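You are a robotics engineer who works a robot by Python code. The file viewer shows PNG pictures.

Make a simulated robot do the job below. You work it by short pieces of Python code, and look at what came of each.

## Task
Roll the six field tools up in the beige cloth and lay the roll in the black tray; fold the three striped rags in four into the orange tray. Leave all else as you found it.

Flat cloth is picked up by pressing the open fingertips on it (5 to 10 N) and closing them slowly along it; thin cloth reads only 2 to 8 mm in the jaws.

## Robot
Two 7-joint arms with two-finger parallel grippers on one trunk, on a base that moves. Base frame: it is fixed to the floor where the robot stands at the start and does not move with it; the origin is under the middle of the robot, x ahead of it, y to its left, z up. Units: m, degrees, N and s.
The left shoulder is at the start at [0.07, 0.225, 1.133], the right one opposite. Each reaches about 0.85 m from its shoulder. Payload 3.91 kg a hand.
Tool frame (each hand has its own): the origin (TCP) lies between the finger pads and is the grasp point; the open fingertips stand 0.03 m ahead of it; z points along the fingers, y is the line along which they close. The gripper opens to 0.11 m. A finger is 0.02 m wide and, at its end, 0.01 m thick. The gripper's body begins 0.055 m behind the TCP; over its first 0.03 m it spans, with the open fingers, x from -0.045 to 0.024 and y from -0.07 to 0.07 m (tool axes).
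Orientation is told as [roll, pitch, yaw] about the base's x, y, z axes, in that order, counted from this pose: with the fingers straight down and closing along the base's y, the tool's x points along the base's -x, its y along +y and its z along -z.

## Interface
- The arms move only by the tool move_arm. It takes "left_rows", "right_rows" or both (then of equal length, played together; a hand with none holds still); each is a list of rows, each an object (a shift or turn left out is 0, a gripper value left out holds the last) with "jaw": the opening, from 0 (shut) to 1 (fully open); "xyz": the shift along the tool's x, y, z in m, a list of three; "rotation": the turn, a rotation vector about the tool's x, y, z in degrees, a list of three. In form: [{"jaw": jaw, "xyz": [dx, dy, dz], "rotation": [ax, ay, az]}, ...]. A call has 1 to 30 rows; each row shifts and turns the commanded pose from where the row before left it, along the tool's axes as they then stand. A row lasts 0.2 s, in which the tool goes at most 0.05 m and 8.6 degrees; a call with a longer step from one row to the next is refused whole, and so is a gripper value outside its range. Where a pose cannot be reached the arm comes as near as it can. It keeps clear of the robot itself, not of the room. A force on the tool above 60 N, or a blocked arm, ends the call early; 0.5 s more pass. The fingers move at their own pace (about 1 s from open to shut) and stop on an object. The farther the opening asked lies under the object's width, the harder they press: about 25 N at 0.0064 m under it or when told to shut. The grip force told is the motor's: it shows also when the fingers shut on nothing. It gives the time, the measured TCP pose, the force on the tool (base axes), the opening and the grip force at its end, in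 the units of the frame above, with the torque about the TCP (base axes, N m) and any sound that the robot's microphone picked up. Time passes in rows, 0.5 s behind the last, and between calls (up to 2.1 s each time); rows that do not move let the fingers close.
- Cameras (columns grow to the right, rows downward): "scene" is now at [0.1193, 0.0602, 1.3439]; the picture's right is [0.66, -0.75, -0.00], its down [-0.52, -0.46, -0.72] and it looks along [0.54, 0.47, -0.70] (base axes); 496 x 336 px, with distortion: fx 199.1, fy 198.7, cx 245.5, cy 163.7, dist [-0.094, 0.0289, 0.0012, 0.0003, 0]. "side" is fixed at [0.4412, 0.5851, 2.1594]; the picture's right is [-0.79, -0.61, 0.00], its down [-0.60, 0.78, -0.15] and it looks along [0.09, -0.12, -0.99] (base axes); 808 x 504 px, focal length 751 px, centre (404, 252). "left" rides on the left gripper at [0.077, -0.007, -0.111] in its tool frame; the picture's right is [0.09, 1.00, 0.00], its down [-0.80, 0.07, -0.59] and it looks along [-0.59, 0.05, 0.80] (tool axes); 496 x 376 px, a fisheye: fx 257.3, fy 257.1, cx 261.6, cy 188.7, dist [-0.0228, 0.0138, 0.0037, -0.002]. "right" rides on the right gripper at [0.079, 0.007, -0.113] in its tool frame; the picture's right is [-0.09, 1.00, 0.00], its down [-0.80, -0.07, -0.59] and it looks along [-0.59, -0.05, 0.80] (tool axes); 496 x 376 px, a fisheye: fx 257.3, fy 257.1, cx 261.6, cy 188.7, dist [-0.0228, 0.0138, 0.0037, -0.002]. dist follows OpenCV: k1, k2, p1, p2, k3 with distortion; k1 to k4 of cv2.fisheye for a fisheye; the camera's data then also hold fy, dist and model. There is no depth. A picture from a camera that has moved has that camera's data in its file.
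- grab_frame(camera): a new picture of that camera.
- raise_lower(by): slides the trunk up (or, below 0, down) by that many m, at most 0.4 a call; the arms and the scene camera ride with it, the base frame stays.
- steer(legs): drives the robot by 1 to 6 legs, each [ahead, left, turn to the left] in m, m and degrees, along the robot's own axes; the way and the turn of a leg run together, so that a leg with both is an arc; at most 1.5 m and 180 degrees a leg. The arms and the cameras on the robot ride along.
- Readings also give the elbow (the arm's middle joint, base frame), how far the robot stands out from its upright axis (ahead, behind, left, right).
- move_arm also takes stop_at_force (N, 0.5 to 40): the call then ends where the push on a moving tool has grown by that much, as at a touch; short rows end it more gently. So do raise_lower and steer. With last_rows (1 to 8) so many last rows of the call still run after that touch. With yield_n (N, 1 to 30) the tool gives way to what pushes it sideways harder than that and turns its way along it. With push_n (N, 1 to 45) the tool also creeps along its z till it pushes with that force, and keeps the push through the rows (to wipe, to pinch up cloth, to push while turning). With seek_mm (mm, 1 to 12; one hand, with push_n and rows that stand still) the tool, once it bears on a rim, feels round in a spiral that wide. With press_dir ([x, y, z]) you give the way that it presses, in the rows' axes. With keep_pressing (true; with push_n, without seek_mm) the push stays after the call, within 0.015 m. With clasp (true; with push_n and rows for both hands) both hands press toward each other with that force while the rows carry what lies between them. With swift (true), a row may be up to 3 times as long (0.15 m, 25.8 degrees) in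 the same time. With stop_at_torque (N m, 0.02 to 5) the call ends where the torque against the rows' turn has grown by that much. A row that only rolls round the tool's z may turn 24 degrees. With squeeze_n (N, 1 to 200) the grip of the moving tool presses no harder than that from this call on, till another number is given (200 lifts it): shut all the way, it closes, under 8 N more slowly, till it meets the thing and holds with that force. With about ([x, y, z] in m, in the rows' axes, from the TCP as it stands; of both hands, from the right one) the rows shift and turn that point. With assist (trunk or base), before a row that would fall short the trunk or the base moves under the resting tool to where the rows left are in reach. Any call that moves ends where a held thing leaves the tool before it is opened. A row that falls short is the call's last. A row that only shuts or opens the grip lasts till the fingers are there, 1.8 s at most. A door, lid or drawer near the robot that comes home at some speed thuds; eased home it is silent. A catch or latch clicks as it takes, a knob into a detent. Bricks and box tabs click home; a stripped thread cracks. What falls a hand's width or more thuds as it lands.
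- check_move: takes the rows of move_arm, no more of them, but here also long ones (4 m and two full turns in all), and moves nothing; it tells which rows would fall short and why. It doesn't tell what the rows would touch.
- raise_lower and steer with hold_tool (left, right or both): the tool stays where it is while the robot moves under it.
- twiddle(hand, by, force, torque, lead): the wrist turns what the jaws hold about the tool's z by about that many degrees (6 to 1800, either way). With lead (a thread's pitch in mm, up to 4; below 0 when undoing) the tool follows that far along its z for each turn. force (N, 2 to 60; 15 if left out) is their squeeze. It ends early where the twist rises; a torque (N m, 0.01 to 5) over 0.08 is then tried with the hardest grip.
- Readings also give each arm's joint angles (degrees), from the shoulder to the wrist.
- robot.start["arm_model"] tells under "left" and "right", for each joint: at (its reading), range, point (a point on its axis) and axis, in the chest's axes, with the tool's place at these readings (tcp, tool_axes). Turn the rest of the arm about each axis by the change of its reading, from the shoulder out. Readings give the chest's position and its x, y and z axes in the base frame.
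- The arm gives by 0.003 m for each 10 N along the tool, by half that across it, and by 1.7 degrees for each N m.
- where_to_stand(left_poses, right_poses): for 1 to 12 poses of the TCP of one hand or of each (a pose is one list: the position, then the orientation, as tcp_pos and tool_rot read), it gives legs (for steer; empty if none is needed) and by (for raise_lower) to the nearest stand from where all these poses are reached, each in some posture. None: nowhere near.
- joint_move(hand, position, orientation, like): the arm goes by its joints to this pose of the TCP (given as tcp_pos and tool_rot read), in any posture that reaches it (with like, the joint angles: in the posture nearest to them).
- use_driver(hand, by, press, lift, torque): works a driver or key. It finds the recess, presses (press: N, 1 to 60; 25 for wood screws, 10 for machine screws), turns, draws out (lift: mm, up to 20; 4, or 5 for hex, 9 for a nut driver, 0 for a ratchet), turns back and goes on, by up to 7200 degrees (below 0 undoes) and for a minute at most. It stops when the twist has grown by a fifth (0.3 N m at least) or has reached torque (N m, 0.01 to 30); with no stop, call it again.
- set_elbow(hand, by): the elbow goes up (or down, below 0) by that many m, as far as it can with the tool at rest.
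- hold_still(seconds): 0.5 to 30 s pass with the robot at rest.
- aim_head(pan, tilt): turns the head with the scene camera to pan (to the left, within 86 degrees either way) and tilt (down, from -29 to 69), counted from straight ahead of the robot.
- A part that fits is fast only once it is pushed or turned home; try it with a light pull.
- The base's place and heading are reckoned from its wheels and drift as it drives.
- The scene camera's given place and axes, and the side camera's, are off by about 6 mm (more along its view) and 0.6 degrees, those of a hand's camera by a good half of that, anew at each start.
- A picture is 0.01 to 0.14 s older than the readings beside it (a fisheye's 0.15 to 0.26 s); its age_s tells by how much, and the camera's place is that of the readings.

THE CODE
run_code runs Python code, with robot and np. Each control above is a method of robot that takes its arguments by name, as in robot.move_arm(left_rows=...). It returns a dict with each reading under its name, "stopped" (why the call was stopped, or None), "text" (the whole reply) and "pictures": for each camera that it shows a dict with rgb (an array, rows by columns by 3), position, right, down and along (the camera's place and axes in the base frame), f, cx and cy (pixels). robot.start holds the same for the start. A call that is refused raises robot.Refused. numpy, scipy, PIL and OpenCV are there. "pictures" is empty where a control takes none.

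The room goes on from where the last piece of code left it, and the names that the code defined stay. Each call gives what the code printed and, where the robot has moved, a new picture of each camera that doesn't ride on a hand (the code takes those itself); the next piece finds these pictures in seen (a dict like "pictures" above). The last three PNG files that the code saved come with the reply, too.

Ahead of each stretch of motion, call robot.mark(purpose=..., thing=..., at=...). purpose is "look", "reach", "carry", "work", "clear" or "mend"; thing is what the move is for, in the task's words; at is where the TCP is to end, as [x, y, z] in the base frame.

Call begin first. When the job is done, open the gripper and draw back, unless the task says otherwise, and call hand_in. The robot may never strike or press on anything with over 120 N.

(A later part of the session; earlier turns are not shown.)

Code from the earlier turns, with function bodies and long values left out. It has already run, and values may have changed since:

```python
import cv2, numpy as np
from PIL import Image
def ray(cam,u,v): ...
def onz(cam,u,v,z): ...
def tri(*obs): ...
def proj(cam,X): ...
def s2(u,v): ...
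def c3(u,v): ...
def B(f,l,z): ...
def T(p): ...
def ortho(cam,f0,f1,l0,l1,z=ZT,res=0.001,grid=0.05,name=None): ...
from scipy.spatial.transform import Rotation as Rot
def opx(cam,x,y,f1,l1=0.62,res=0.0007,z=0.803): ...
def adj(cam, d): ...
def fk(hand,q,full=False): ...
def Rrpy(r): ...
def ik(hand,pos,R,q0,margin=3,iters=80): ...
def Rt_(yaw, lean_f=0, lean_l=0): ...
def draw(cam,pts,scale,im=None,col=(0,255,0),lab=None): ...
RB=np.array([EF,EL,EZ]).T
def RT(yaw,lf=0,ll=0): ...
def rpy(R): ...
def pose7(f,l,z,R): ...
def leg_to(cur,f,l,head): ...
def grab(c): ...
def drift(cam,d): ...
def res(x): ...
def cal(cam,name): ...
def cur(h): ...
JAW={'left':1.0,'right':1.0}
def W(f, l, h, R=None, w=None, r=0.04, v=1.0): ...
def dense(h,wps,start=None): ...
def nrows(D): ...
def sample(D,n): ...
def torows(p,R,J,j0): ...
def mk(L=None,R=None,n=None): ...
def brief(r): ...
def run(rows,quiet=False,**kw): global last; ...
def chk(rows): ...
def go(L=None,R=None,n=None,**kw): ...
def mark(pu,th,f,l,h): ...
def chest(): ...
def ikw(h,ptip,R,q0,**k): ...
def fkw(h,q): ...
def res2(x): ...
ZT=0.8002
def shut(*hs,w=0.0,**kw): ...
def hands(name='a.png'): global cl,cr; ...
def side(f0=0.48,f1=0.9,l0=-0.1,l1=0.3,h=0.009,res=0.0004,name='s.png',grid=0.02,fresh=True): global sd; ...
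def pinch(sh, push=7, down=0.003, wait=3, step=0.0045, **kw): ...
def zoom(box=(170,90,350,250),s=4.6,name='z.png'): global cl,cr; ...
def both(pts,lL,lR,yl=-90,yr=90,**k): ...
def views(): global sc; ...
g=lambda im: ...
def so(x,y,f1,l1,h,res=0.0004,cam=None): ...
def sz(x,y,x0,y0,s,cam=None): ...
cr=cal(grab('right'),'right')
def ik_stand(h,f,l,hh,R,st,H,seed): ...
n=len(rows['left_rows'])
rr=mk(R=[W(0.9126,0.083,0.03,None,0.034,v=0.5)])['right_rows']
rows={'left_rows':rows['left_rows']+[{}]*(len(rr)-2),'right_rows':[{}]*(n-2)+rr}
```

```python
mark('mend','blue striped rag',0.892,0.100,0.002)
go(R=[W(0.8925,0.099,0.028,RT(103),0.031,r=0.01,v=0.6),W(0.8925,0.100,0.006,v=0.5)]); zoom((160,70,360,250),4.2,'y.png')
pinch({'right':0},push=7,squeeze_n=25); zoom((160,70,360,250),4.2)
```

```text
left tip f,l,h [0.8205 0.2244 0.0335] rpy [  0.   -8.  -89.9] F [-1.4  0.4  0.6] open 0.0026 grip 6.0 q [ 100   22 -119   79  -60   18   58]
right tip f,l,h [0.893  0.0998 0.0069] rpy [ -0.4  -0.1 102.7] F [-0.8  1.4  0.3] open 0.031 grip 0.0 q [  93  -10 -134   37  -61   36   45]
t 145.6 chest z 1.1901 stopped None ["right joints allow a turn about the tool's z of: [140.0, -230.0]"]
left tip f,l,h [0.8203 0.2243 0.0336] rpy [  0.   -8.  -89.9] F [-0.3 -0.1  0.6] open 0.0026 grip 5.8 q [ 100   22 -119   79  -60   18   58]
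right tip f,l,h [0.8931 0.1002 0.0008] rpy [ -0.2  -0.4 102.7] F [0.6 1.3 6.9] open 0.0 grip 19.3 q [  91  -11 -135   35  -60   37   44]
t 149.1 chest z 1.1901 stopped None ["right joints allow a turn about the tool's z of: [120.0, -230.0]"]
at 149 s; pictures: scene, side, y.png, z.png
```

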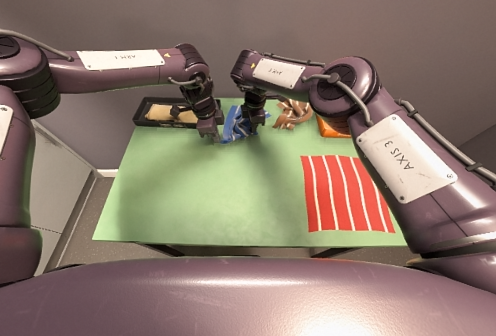

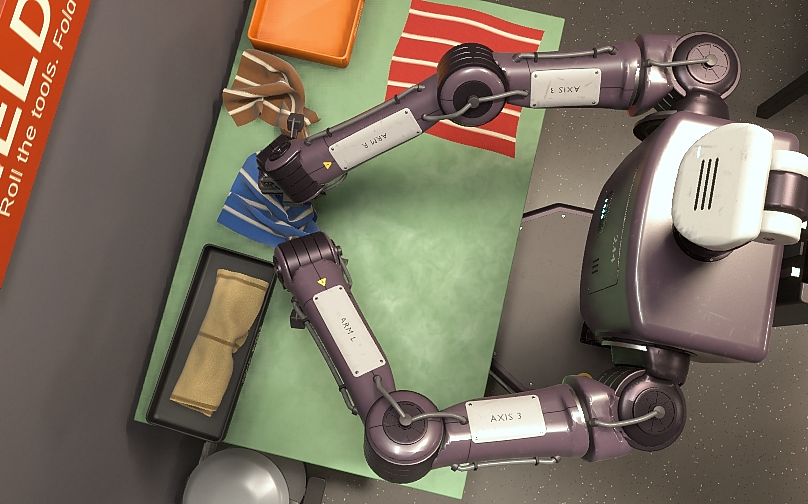

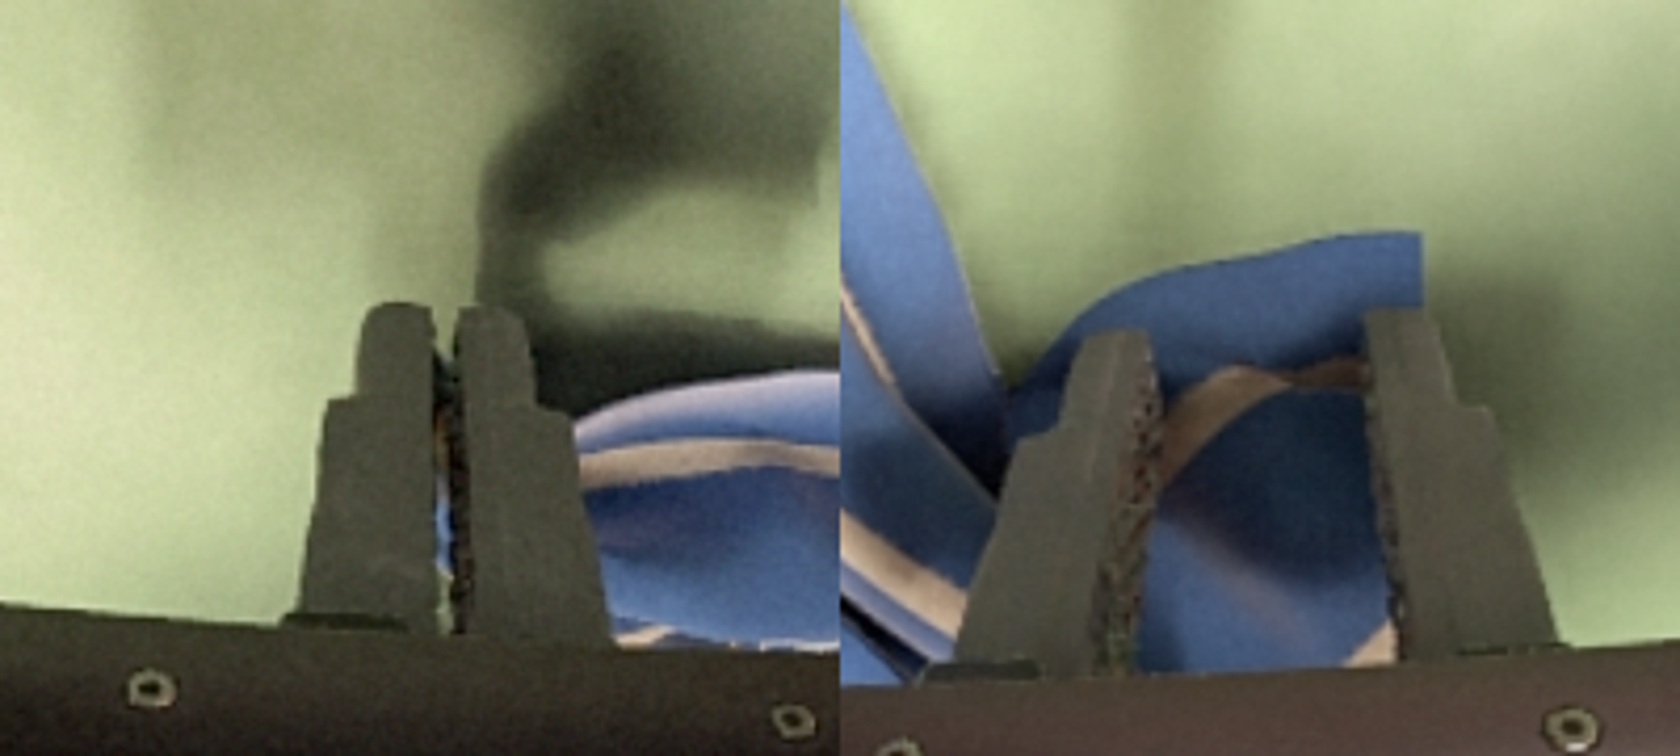

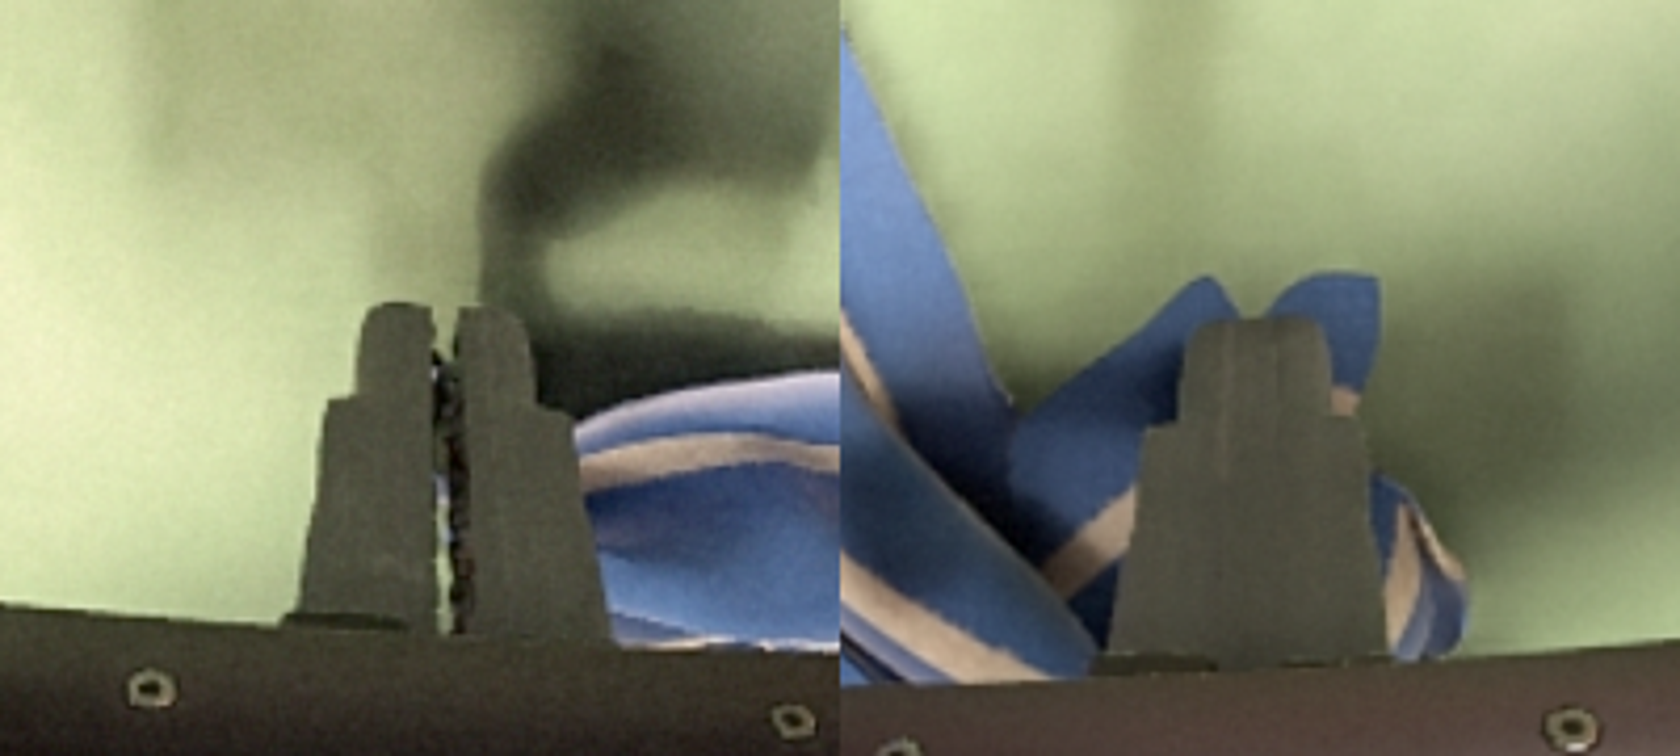

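```python
mark('work','blue striped rag',0.86,0.08,0.04)
go(R=[W(0.89,0.098,0.02,r=0.01,v=0.3),W(0.865,0.08,0.04,RT(98),v=0.5)]); hands()
sc=cal(grab('scene'),'scene'); Image.fromarray(sc['rgb'][80:170,180:320]).resize((1260,810),Image.BICUBIC).save('c.png')
```

```text
left tip f,l,h [0.8206 0.2244 0.0335] rpy [  0.   -8.  -89.9] F [-0.7  0.8  1.7] open 0.0026 grip 5.7 q [ 100   22 -119   79  -60   18   58]
right tip f,l,h [0.8643 0.0799 0.0368] rpy [-0.2  0.3 98.4] F [-0.   1.4 -1. ] open 0.0 grip 20.0 q [  97    2 -121   55  -68   22   49]
t 150.7 chest z 1.1921 stopped None ["right joints allow a turn about the tool's z of: [130.0, -240.0]"]
at 151 s; pictures: scene, side, a.png, c.png
```

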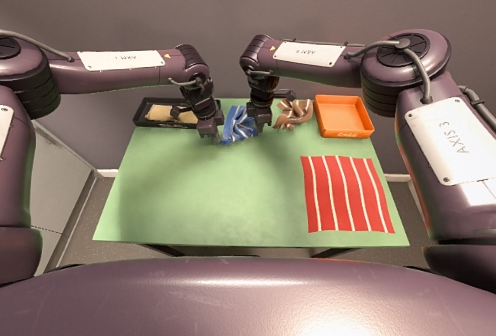

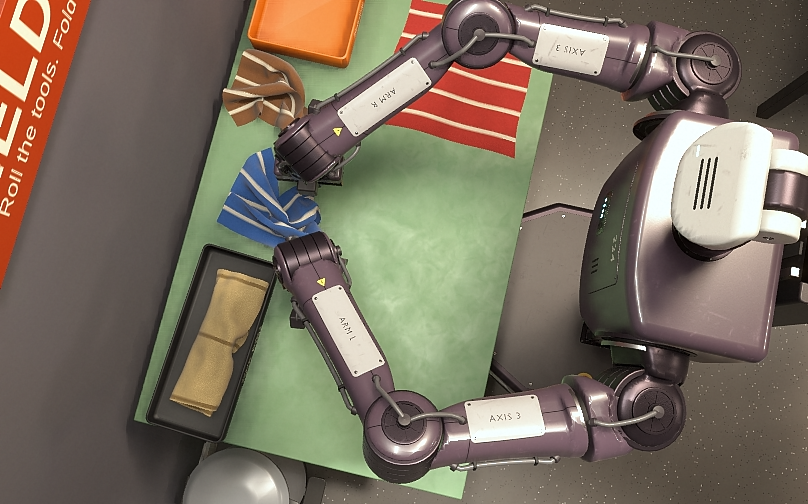

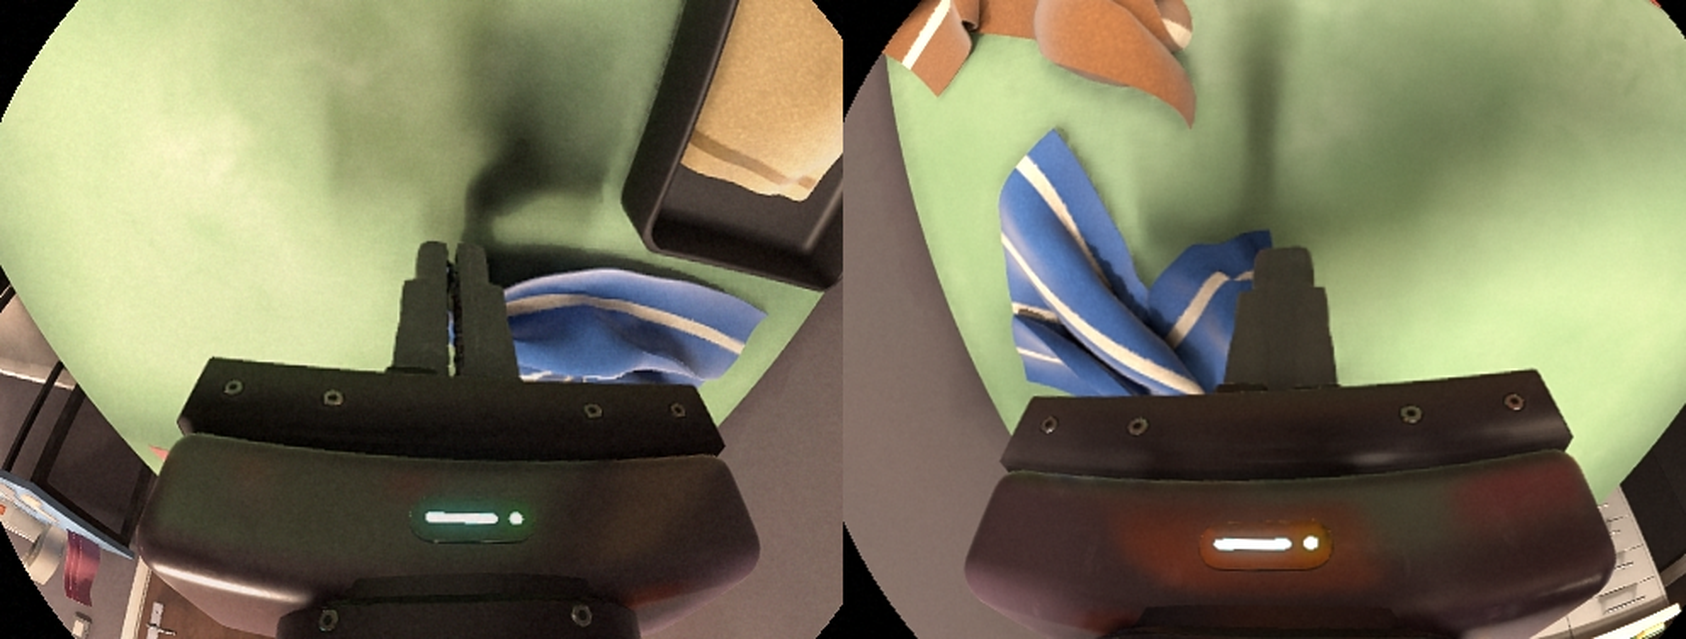

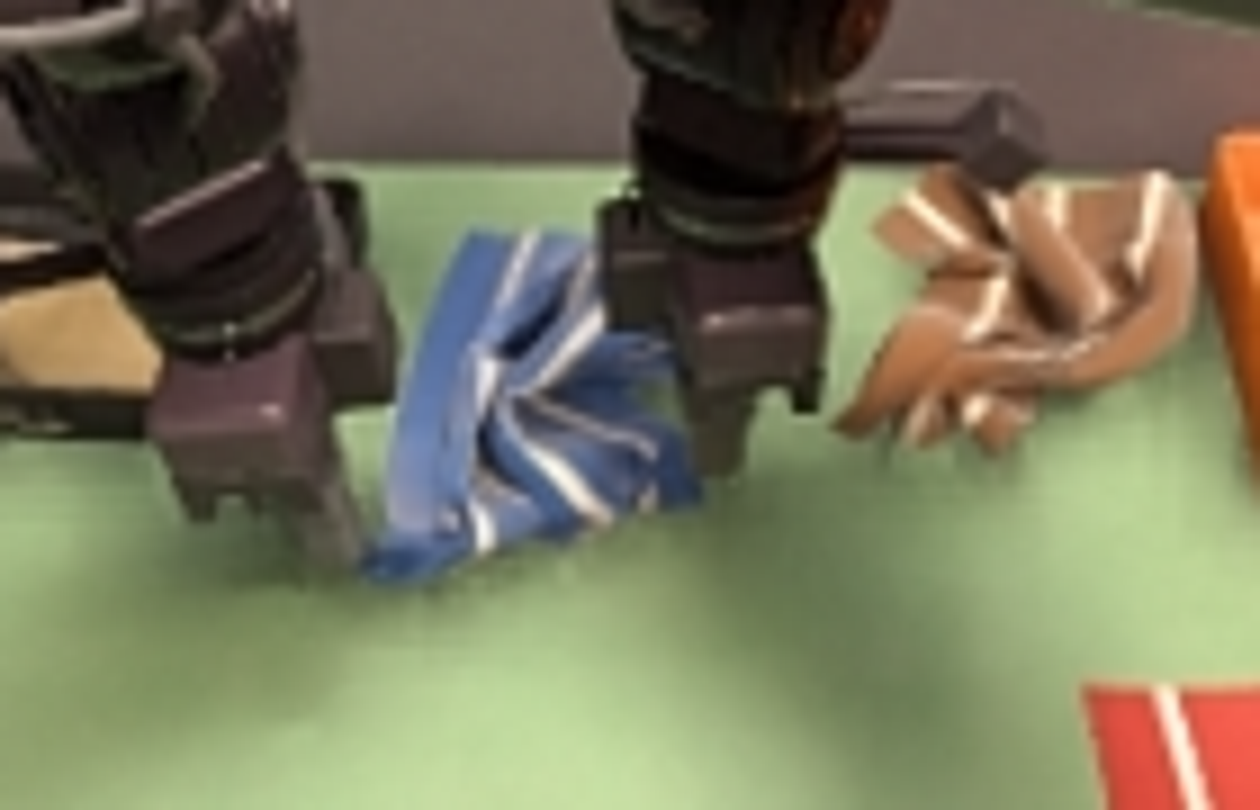

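```python
a=ortho(cr,0.84,0.98,0.04,0.18,z=ZT+0.002,res=0.0002,grid=0.01)
sd=cal(grab('side'),'side'); b=ortho(sd,0.84,0.98,0.04,0.18,z=ZT+0.002,res=0.0002,grid=0.01)
Image.fromarray(np.hstack([a,b])).save('b.png')
```

```text
at 151 s; pictures: b.png
```

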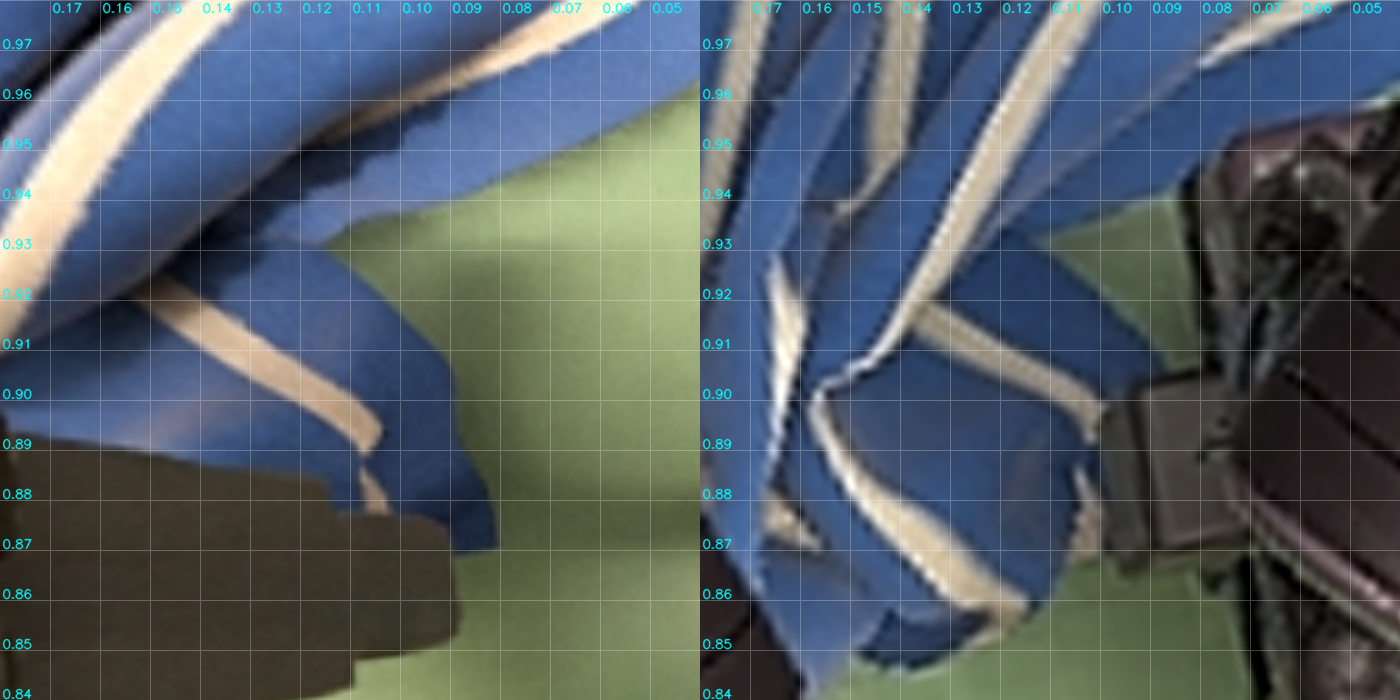

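```python
def pinch(sh,push=8,down=0.003,wait=3,step=0.004,**kw):
    ws={h:JAW[h]*0.11 for h in sh}; n=int(np.floor(max(w/step for w in ws.values())))
    n=min(n,int(min(ws.values())/0.0032))
    rows={}
    for h,s in sh.items():
        d=ws[h]/n
        rr=[{'xyz':[0,0,float(down[h] if isinstance(down,dict) else down)]}]+[{} for _ in range(wait)]
        rr+=[{'jaw':float(max(0,ws[h]-d*(i+1))/0.11) if i<n-1 else 0.0,'xyz':[0,float(s*d/2),0]} for i in range(n)]
        rr+=[{},{}]
        rows[h+'_rows']=rr
    return run(rows,push_n=push,**kw)
mark('mend','blue striped rag',0.895,0.107,0.002)
go(R=[W(0.88,0.092,0.04,RT(102),0.03,r=0.01,v=0.4),W(0.895,0.107,0.034,RT(105),0.042,r=0.01,v=0.3),W(0.895,0.107,0.006,v=0.4)]); zoom((160,70,360,250),4.2,'y.png')
pinch({'right':0},push=8); zoom((160,70,360,250),4.2)
```

```text
left tip f,l,h [0.8204 0.2244 0.0335] rpy [  0.   -8.  -89.9] F [-1.   0.5  1.9] open 0.0026 grip 5.4 q [ 100   22 -119   79  -60   18   58]
right tip f,l,h [0.8956 0.107  0.0062] rpy [  0.3   0.  104.5] F [-0.3  1.5 -1.6] open 0.0426 grip 0.0 q [  89  -15 -135   26  -65   39   37]
t 153.1 chest z 1.1921 stopped None ["right joints allow a turn about the tool's z of: [50.0, -220.0]"]
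left tip f,l,h [0.8199 0.2243 0.0339] rpy [  0.  -8. -90.] F [-1.3  0.5  1.6] open 0.0026 grip 5.2 q [ 100   22 -119   78  -60   18   58]
right tip f,l,h [0.8954 0.107  0.0009] rpy [  0.   -0.3 104.7] F [0.3 1.1 7.7] open 0.0022 grip 24.6 q [  88  -15 -135   25  -64   38   37]
t 163.9 chest z 1.1921 stopped None ["right joints allow a turn about the tool's z of: [40.0, -220.0]"]
at 164 s; pictures: scene, side, y.png, z.png
```

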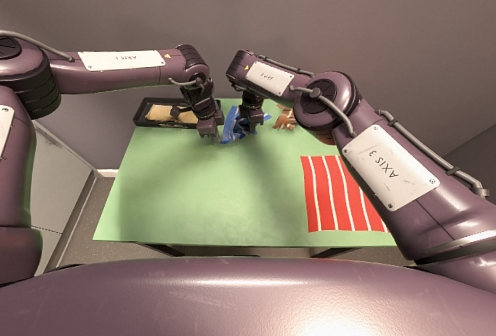

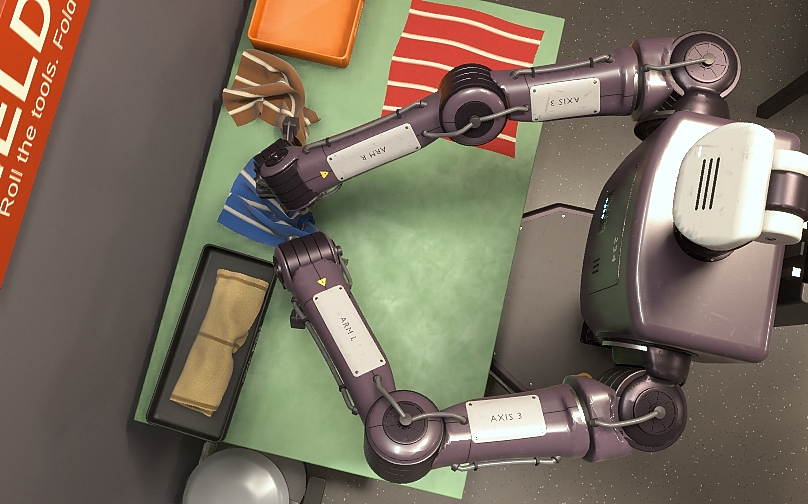

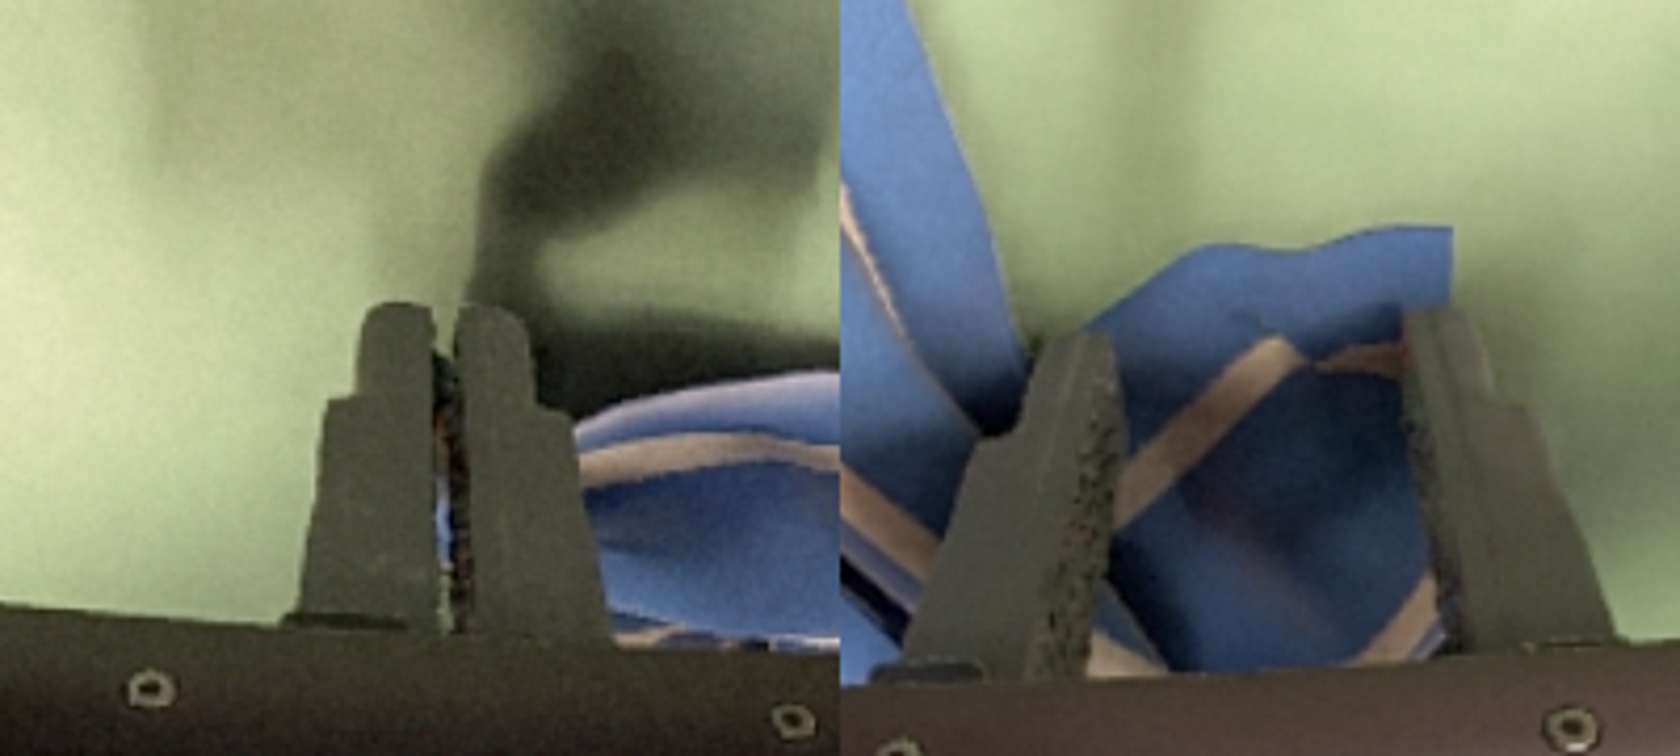

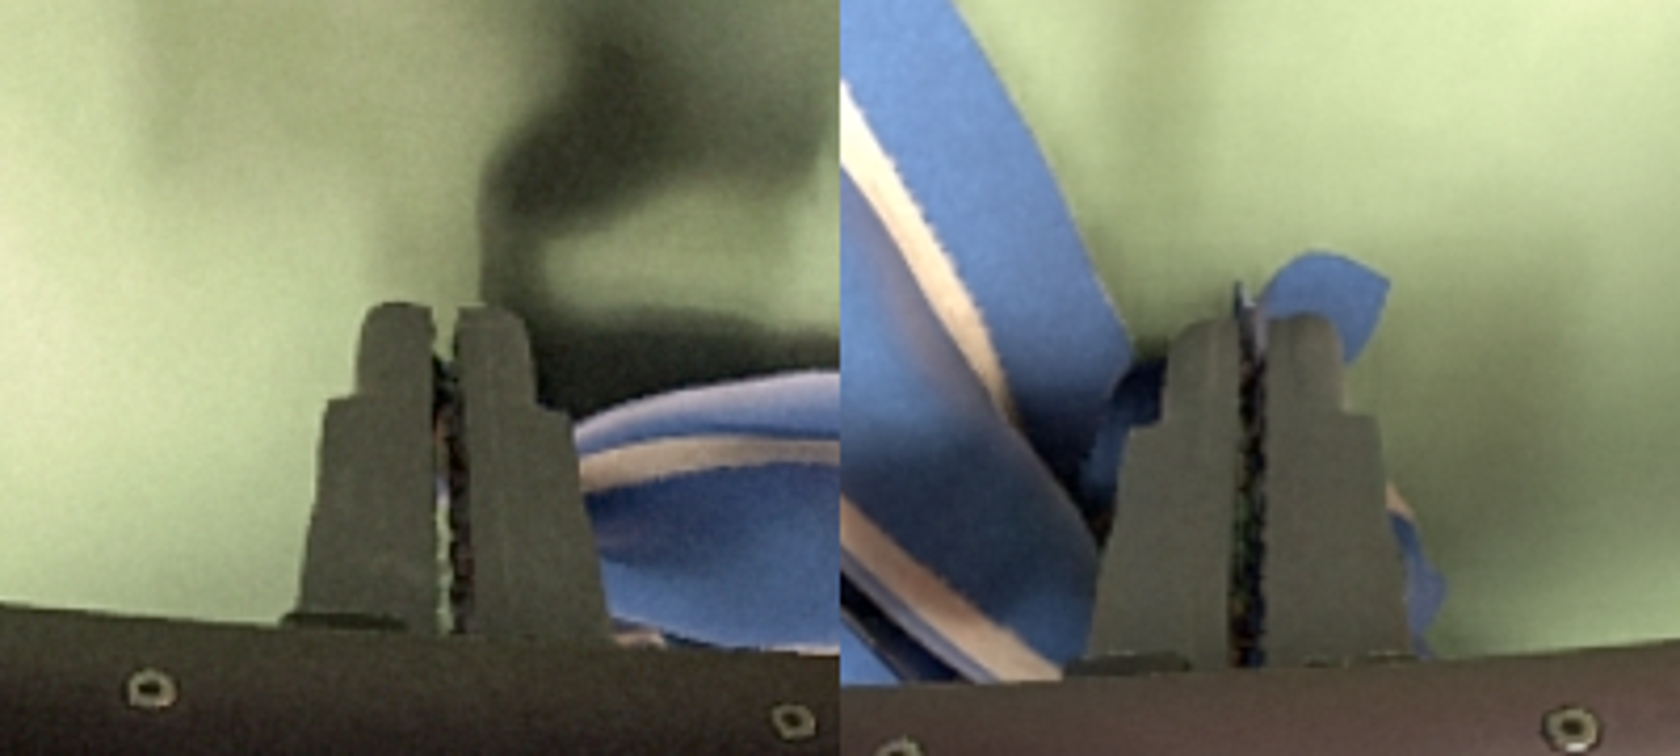

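```python
def du(a): a=np.radians(a); return np.array([np.cos(a),np.sin(a)]),np.array([-np.sin(a),np.cos(a)])
def RA(a,yaw,ld=0,lu=0): return RB@Rot.from_euler('z',a,degrees=True).as_matrix()@Rt_(yaw,ld,lu)
def pair(c,h,a,w,ld=0,out=0,jaw=None,sL=0,sR=0,hL=0,hR=0,**k):
    d,u=du(a); c=np.array(c); pl=c+u*w/2+d*sL; pr=c-u*w/2+d*sR
    return W(pl[0],pl[1],h+hL,RA(a,-90,ld,-out),jaw,**k),W(pr[0],pr[1],h+hR,RA(a,90,ld,out),jaw,**k)
def path(*ps): return [p[0] for p in ps],[p[1] for p in ps]
def mk2(L,R,n=None):
    # both hands pass their way points together
    DL,DR_=dense('left',L),dense('right',R)
    s=np.concatenate([[0],np.cumsum(np.maximum(np.diff(DL[0]),np.diff(DR_[0])))])
    DL=(s,)+DL[1:]; DR_=(s,)+DR_[1:]; n=max(nrows(DL),n or 0)
    return {'left_rows':torows(*sample(DL,n),JAW['left']),'right_rows':torows(*sample(DR_,n),JAW['right'])}
mark('work','blue striped rag',0.725,0.243,0.27)
L,R=path(pair((0.83,0.15),0.07,8,0.175,0,4,v=0.5),pair((0.76,0.15),0.19,-12,0.2,5,12,v=0.7,r=0.06),pair((0.67,0.16),0.275,-38,0.205,5,20,v=0.7))
rows=mk2(L,R); chk(rows)
```

```text
16 rows: every row is in reach
at 164 s; pictures: scene, side
```

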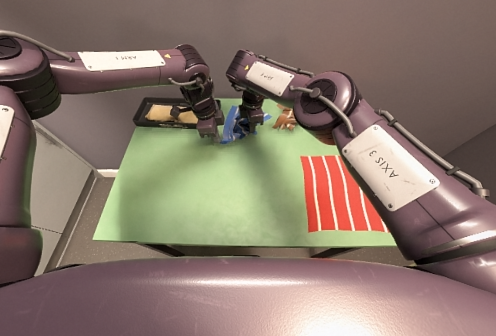

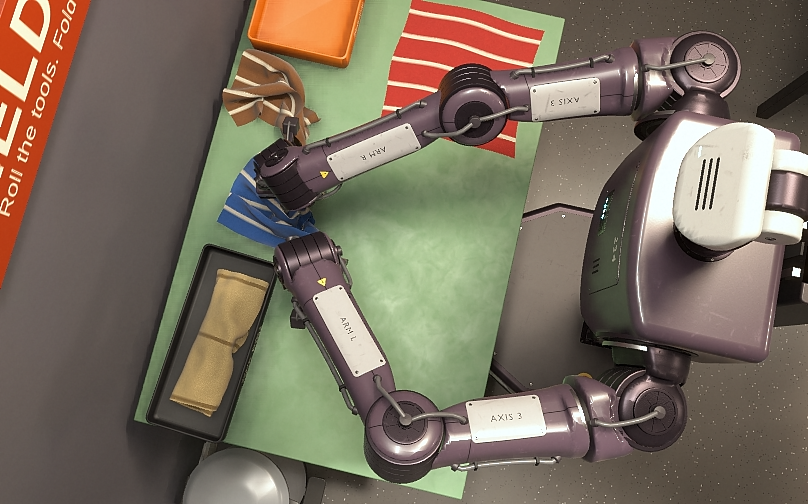

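```python
run(rows); hands()
def sv(box=(150,60,350,260),s=5,name='c.png'):
    global sc
    sc=cal(grab('scene'),'scene'); x0,y0,x1,y1=box
    Image.fromarray(sc['rgb'][y0:y1,x0:x1]).resize((int((x1-x0)*s),int((y1-y0)*s)),Image.BICUBIC).save(name)
sv()
```

```text
left tip f,l,h [0.7334 0.2383 0.2754] rpy [   4.9  -20.  -129. ] F [-2.4 -0.4 -0.5] open 0.0026 grip 5.8 q [ 132   36 -119   97  -70   50   24]
right tip f,l,h [0.6046 0.0787 0.2709] rpy [ -5.6 -20.   52.9] F [1.7 3.9 0.3] open 0.0022 grip 24.4 q [132  38 -89 140 -73  22 148]
t 167.6 chest z 1.1903 stopped None ["left joints allow a turn about the tool's z of: [210.0, -150.0]", "right joints allow a turn about the tool's z of: [20.0, -320.0]"]
at 170 s; pictures: scene, side, a.png, c.png
```

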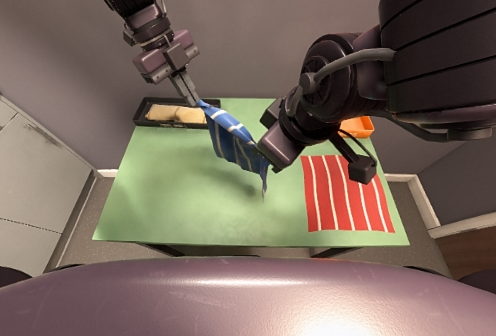

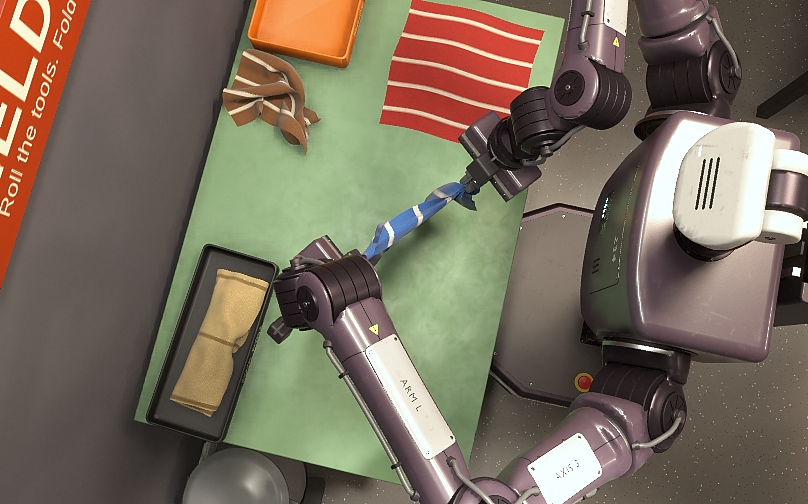

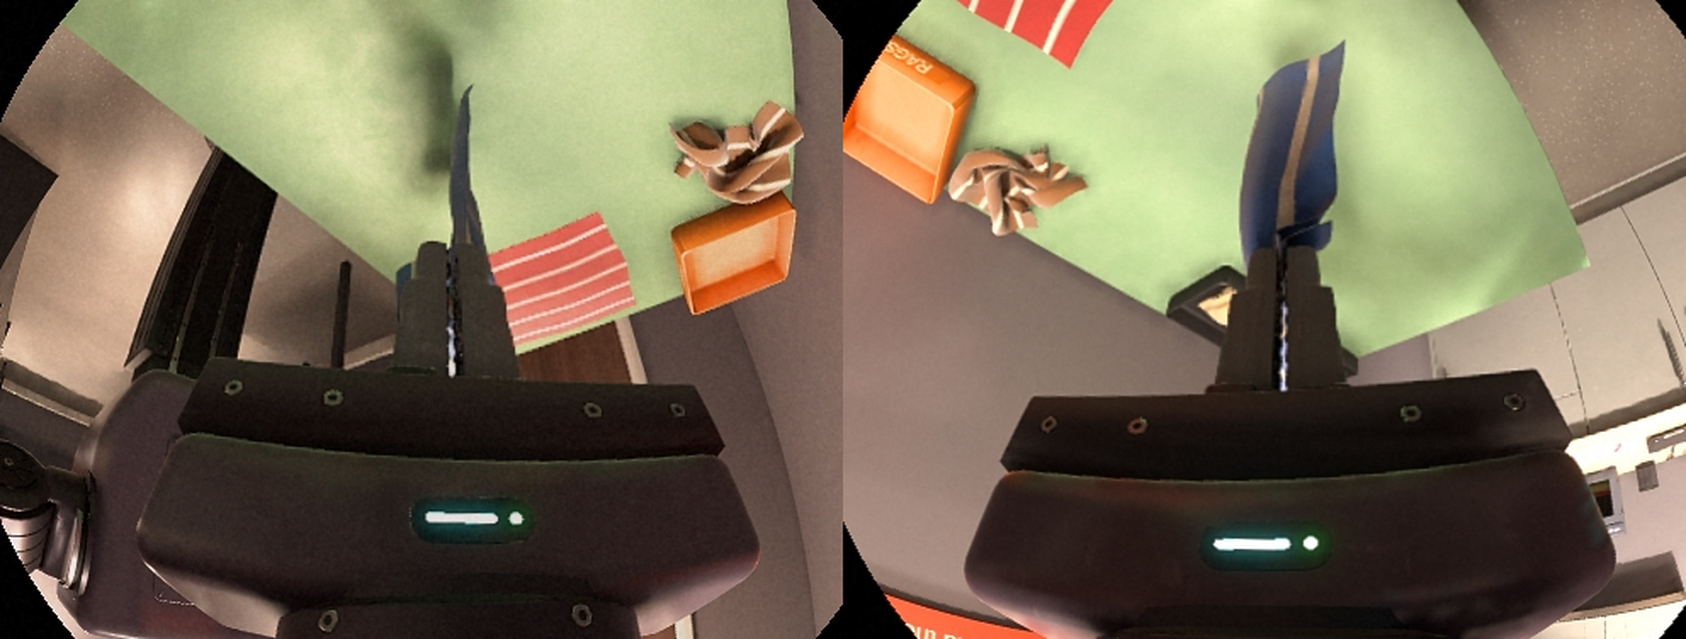

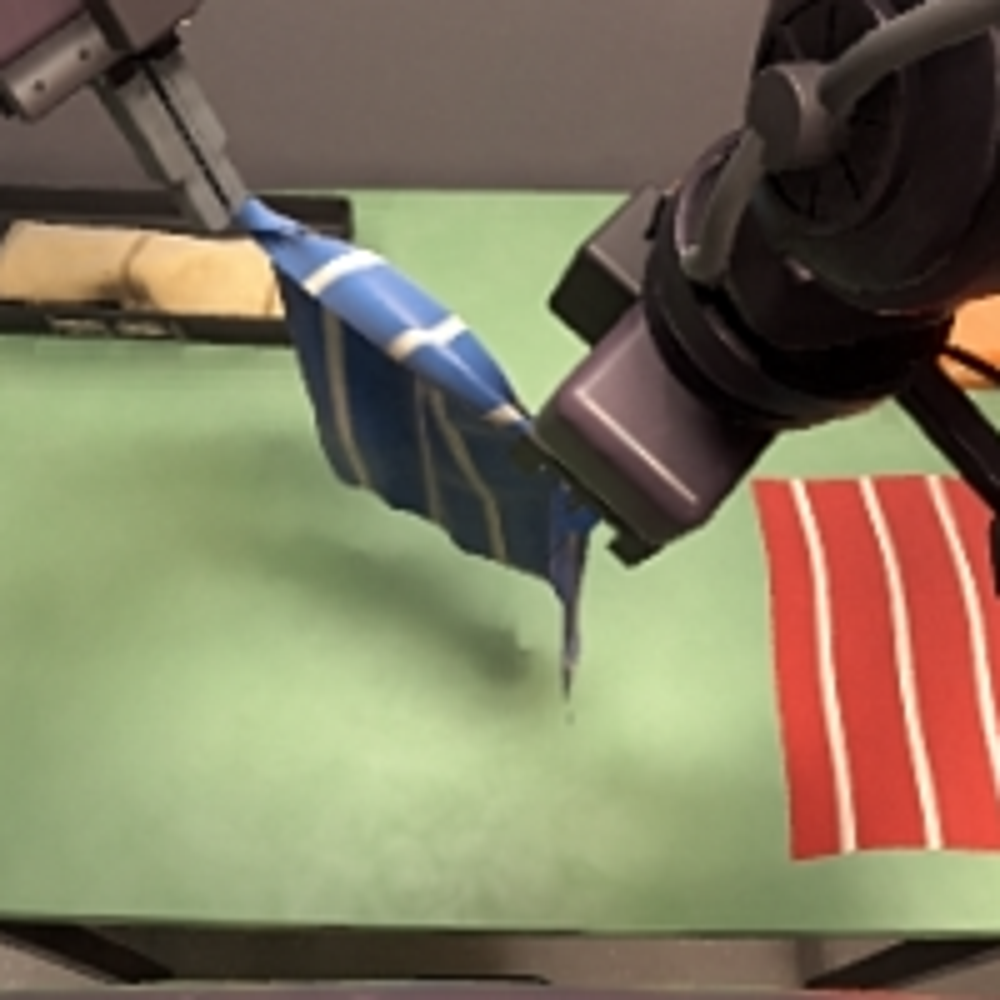

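```python
side(0.52,0.82,-0.02,0.3,h=0.265,res=0.0003);
zoom((190,10,330,200),5.5)
```

```text
at 170 s; pictures: s.png, z.png
```

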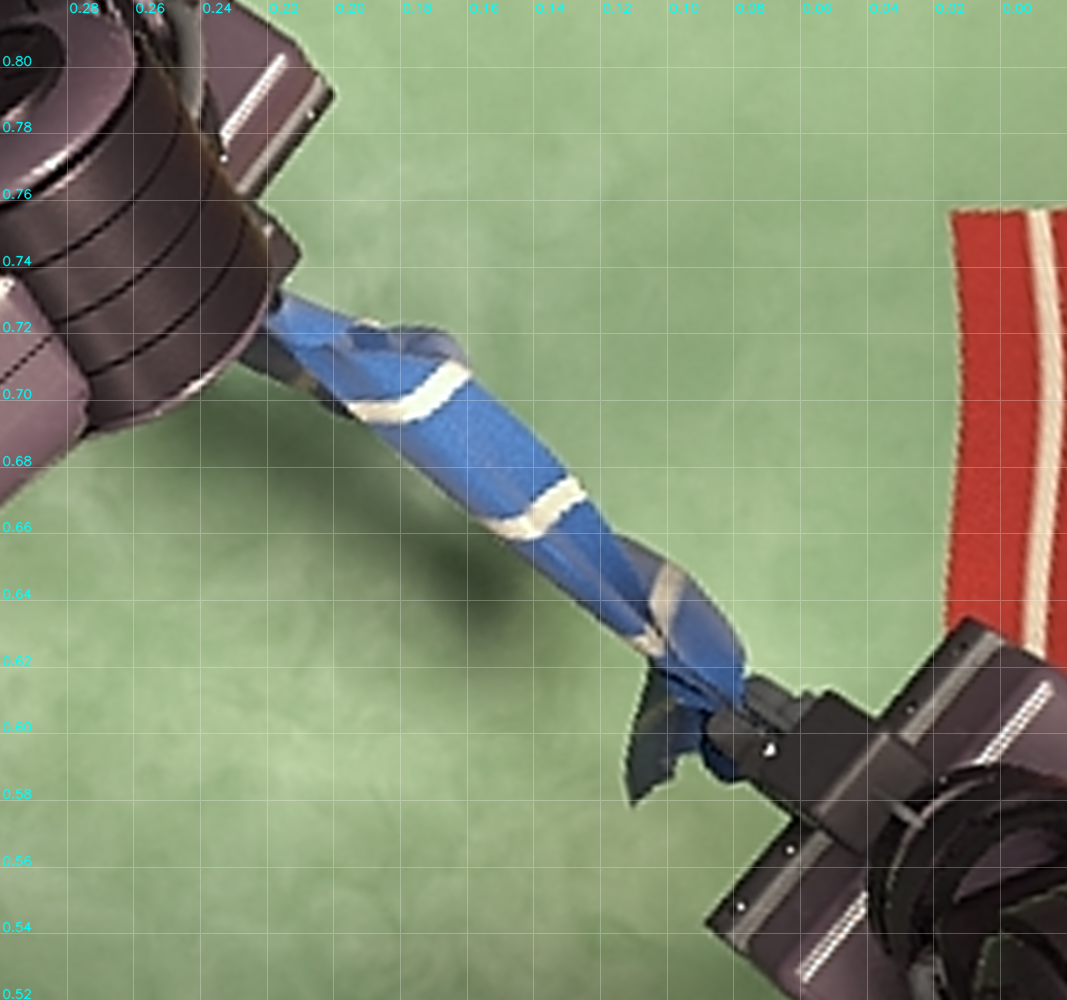

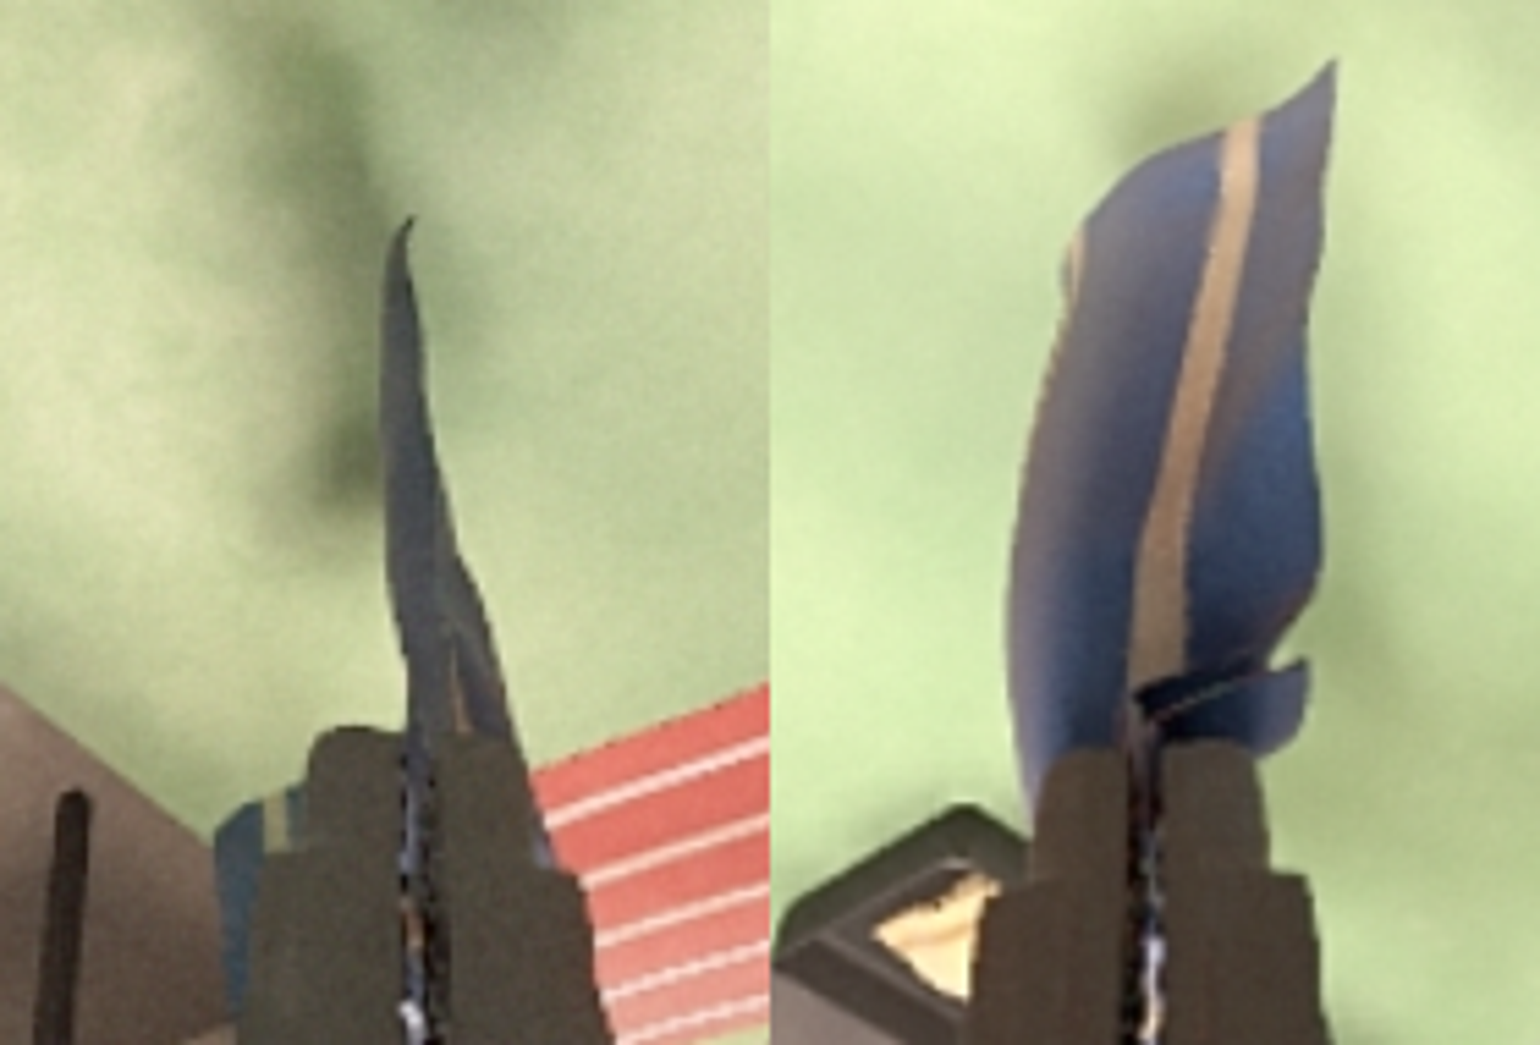

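```python
d,u=du(-38); c0=np.array([0.669,0.159])
mark('work','blue striped rag',*(c0+0.14*d+0.11*u),0.12)
L,R=path(pair(c0+0.003*d,0.265,-38,0.222,5,18,v=0.3,r=0.015),pair(c0+0.03*d,0.225,-38,0.222,3,14,v=0.35,r=0.02),pair(c0+0.14*d,0.118,-38,0.222,0,8,v=0.45))
rows=mk2(L,R); chk(rows); run(rows); hands(); sv(); side(0.5,0.9,-0.1,0.32,h=0.002);
```

```text
13 rows: every row is in reach
left tip f,l,h [0.849  0.163  0.1177] rpy [   0.1   -8.  -127.9] F [-1.5  1.1  1. ] open 0.0019 grip 3.5 q [ 110    3 -128   62  -62   42   23]
right tip f,l,h [ 0.713  -0.0113  0.1169] rpy [ 0.1 -7.9 52.2] F [0.9 0.3 0.8] open 0.0022 grip 25.5 q [ 116   42 -117  117  -66    9  113]
t 174.2 chest z 1.1907 stopped None ["left joints allow a turn about the tool's z of: [210.0, -160.0]", "right joints allow a turn about the tool's z of: [60.0, -290.0]"]
at 174 s; pictures: scene, side, a.png, c.png, s.png
```

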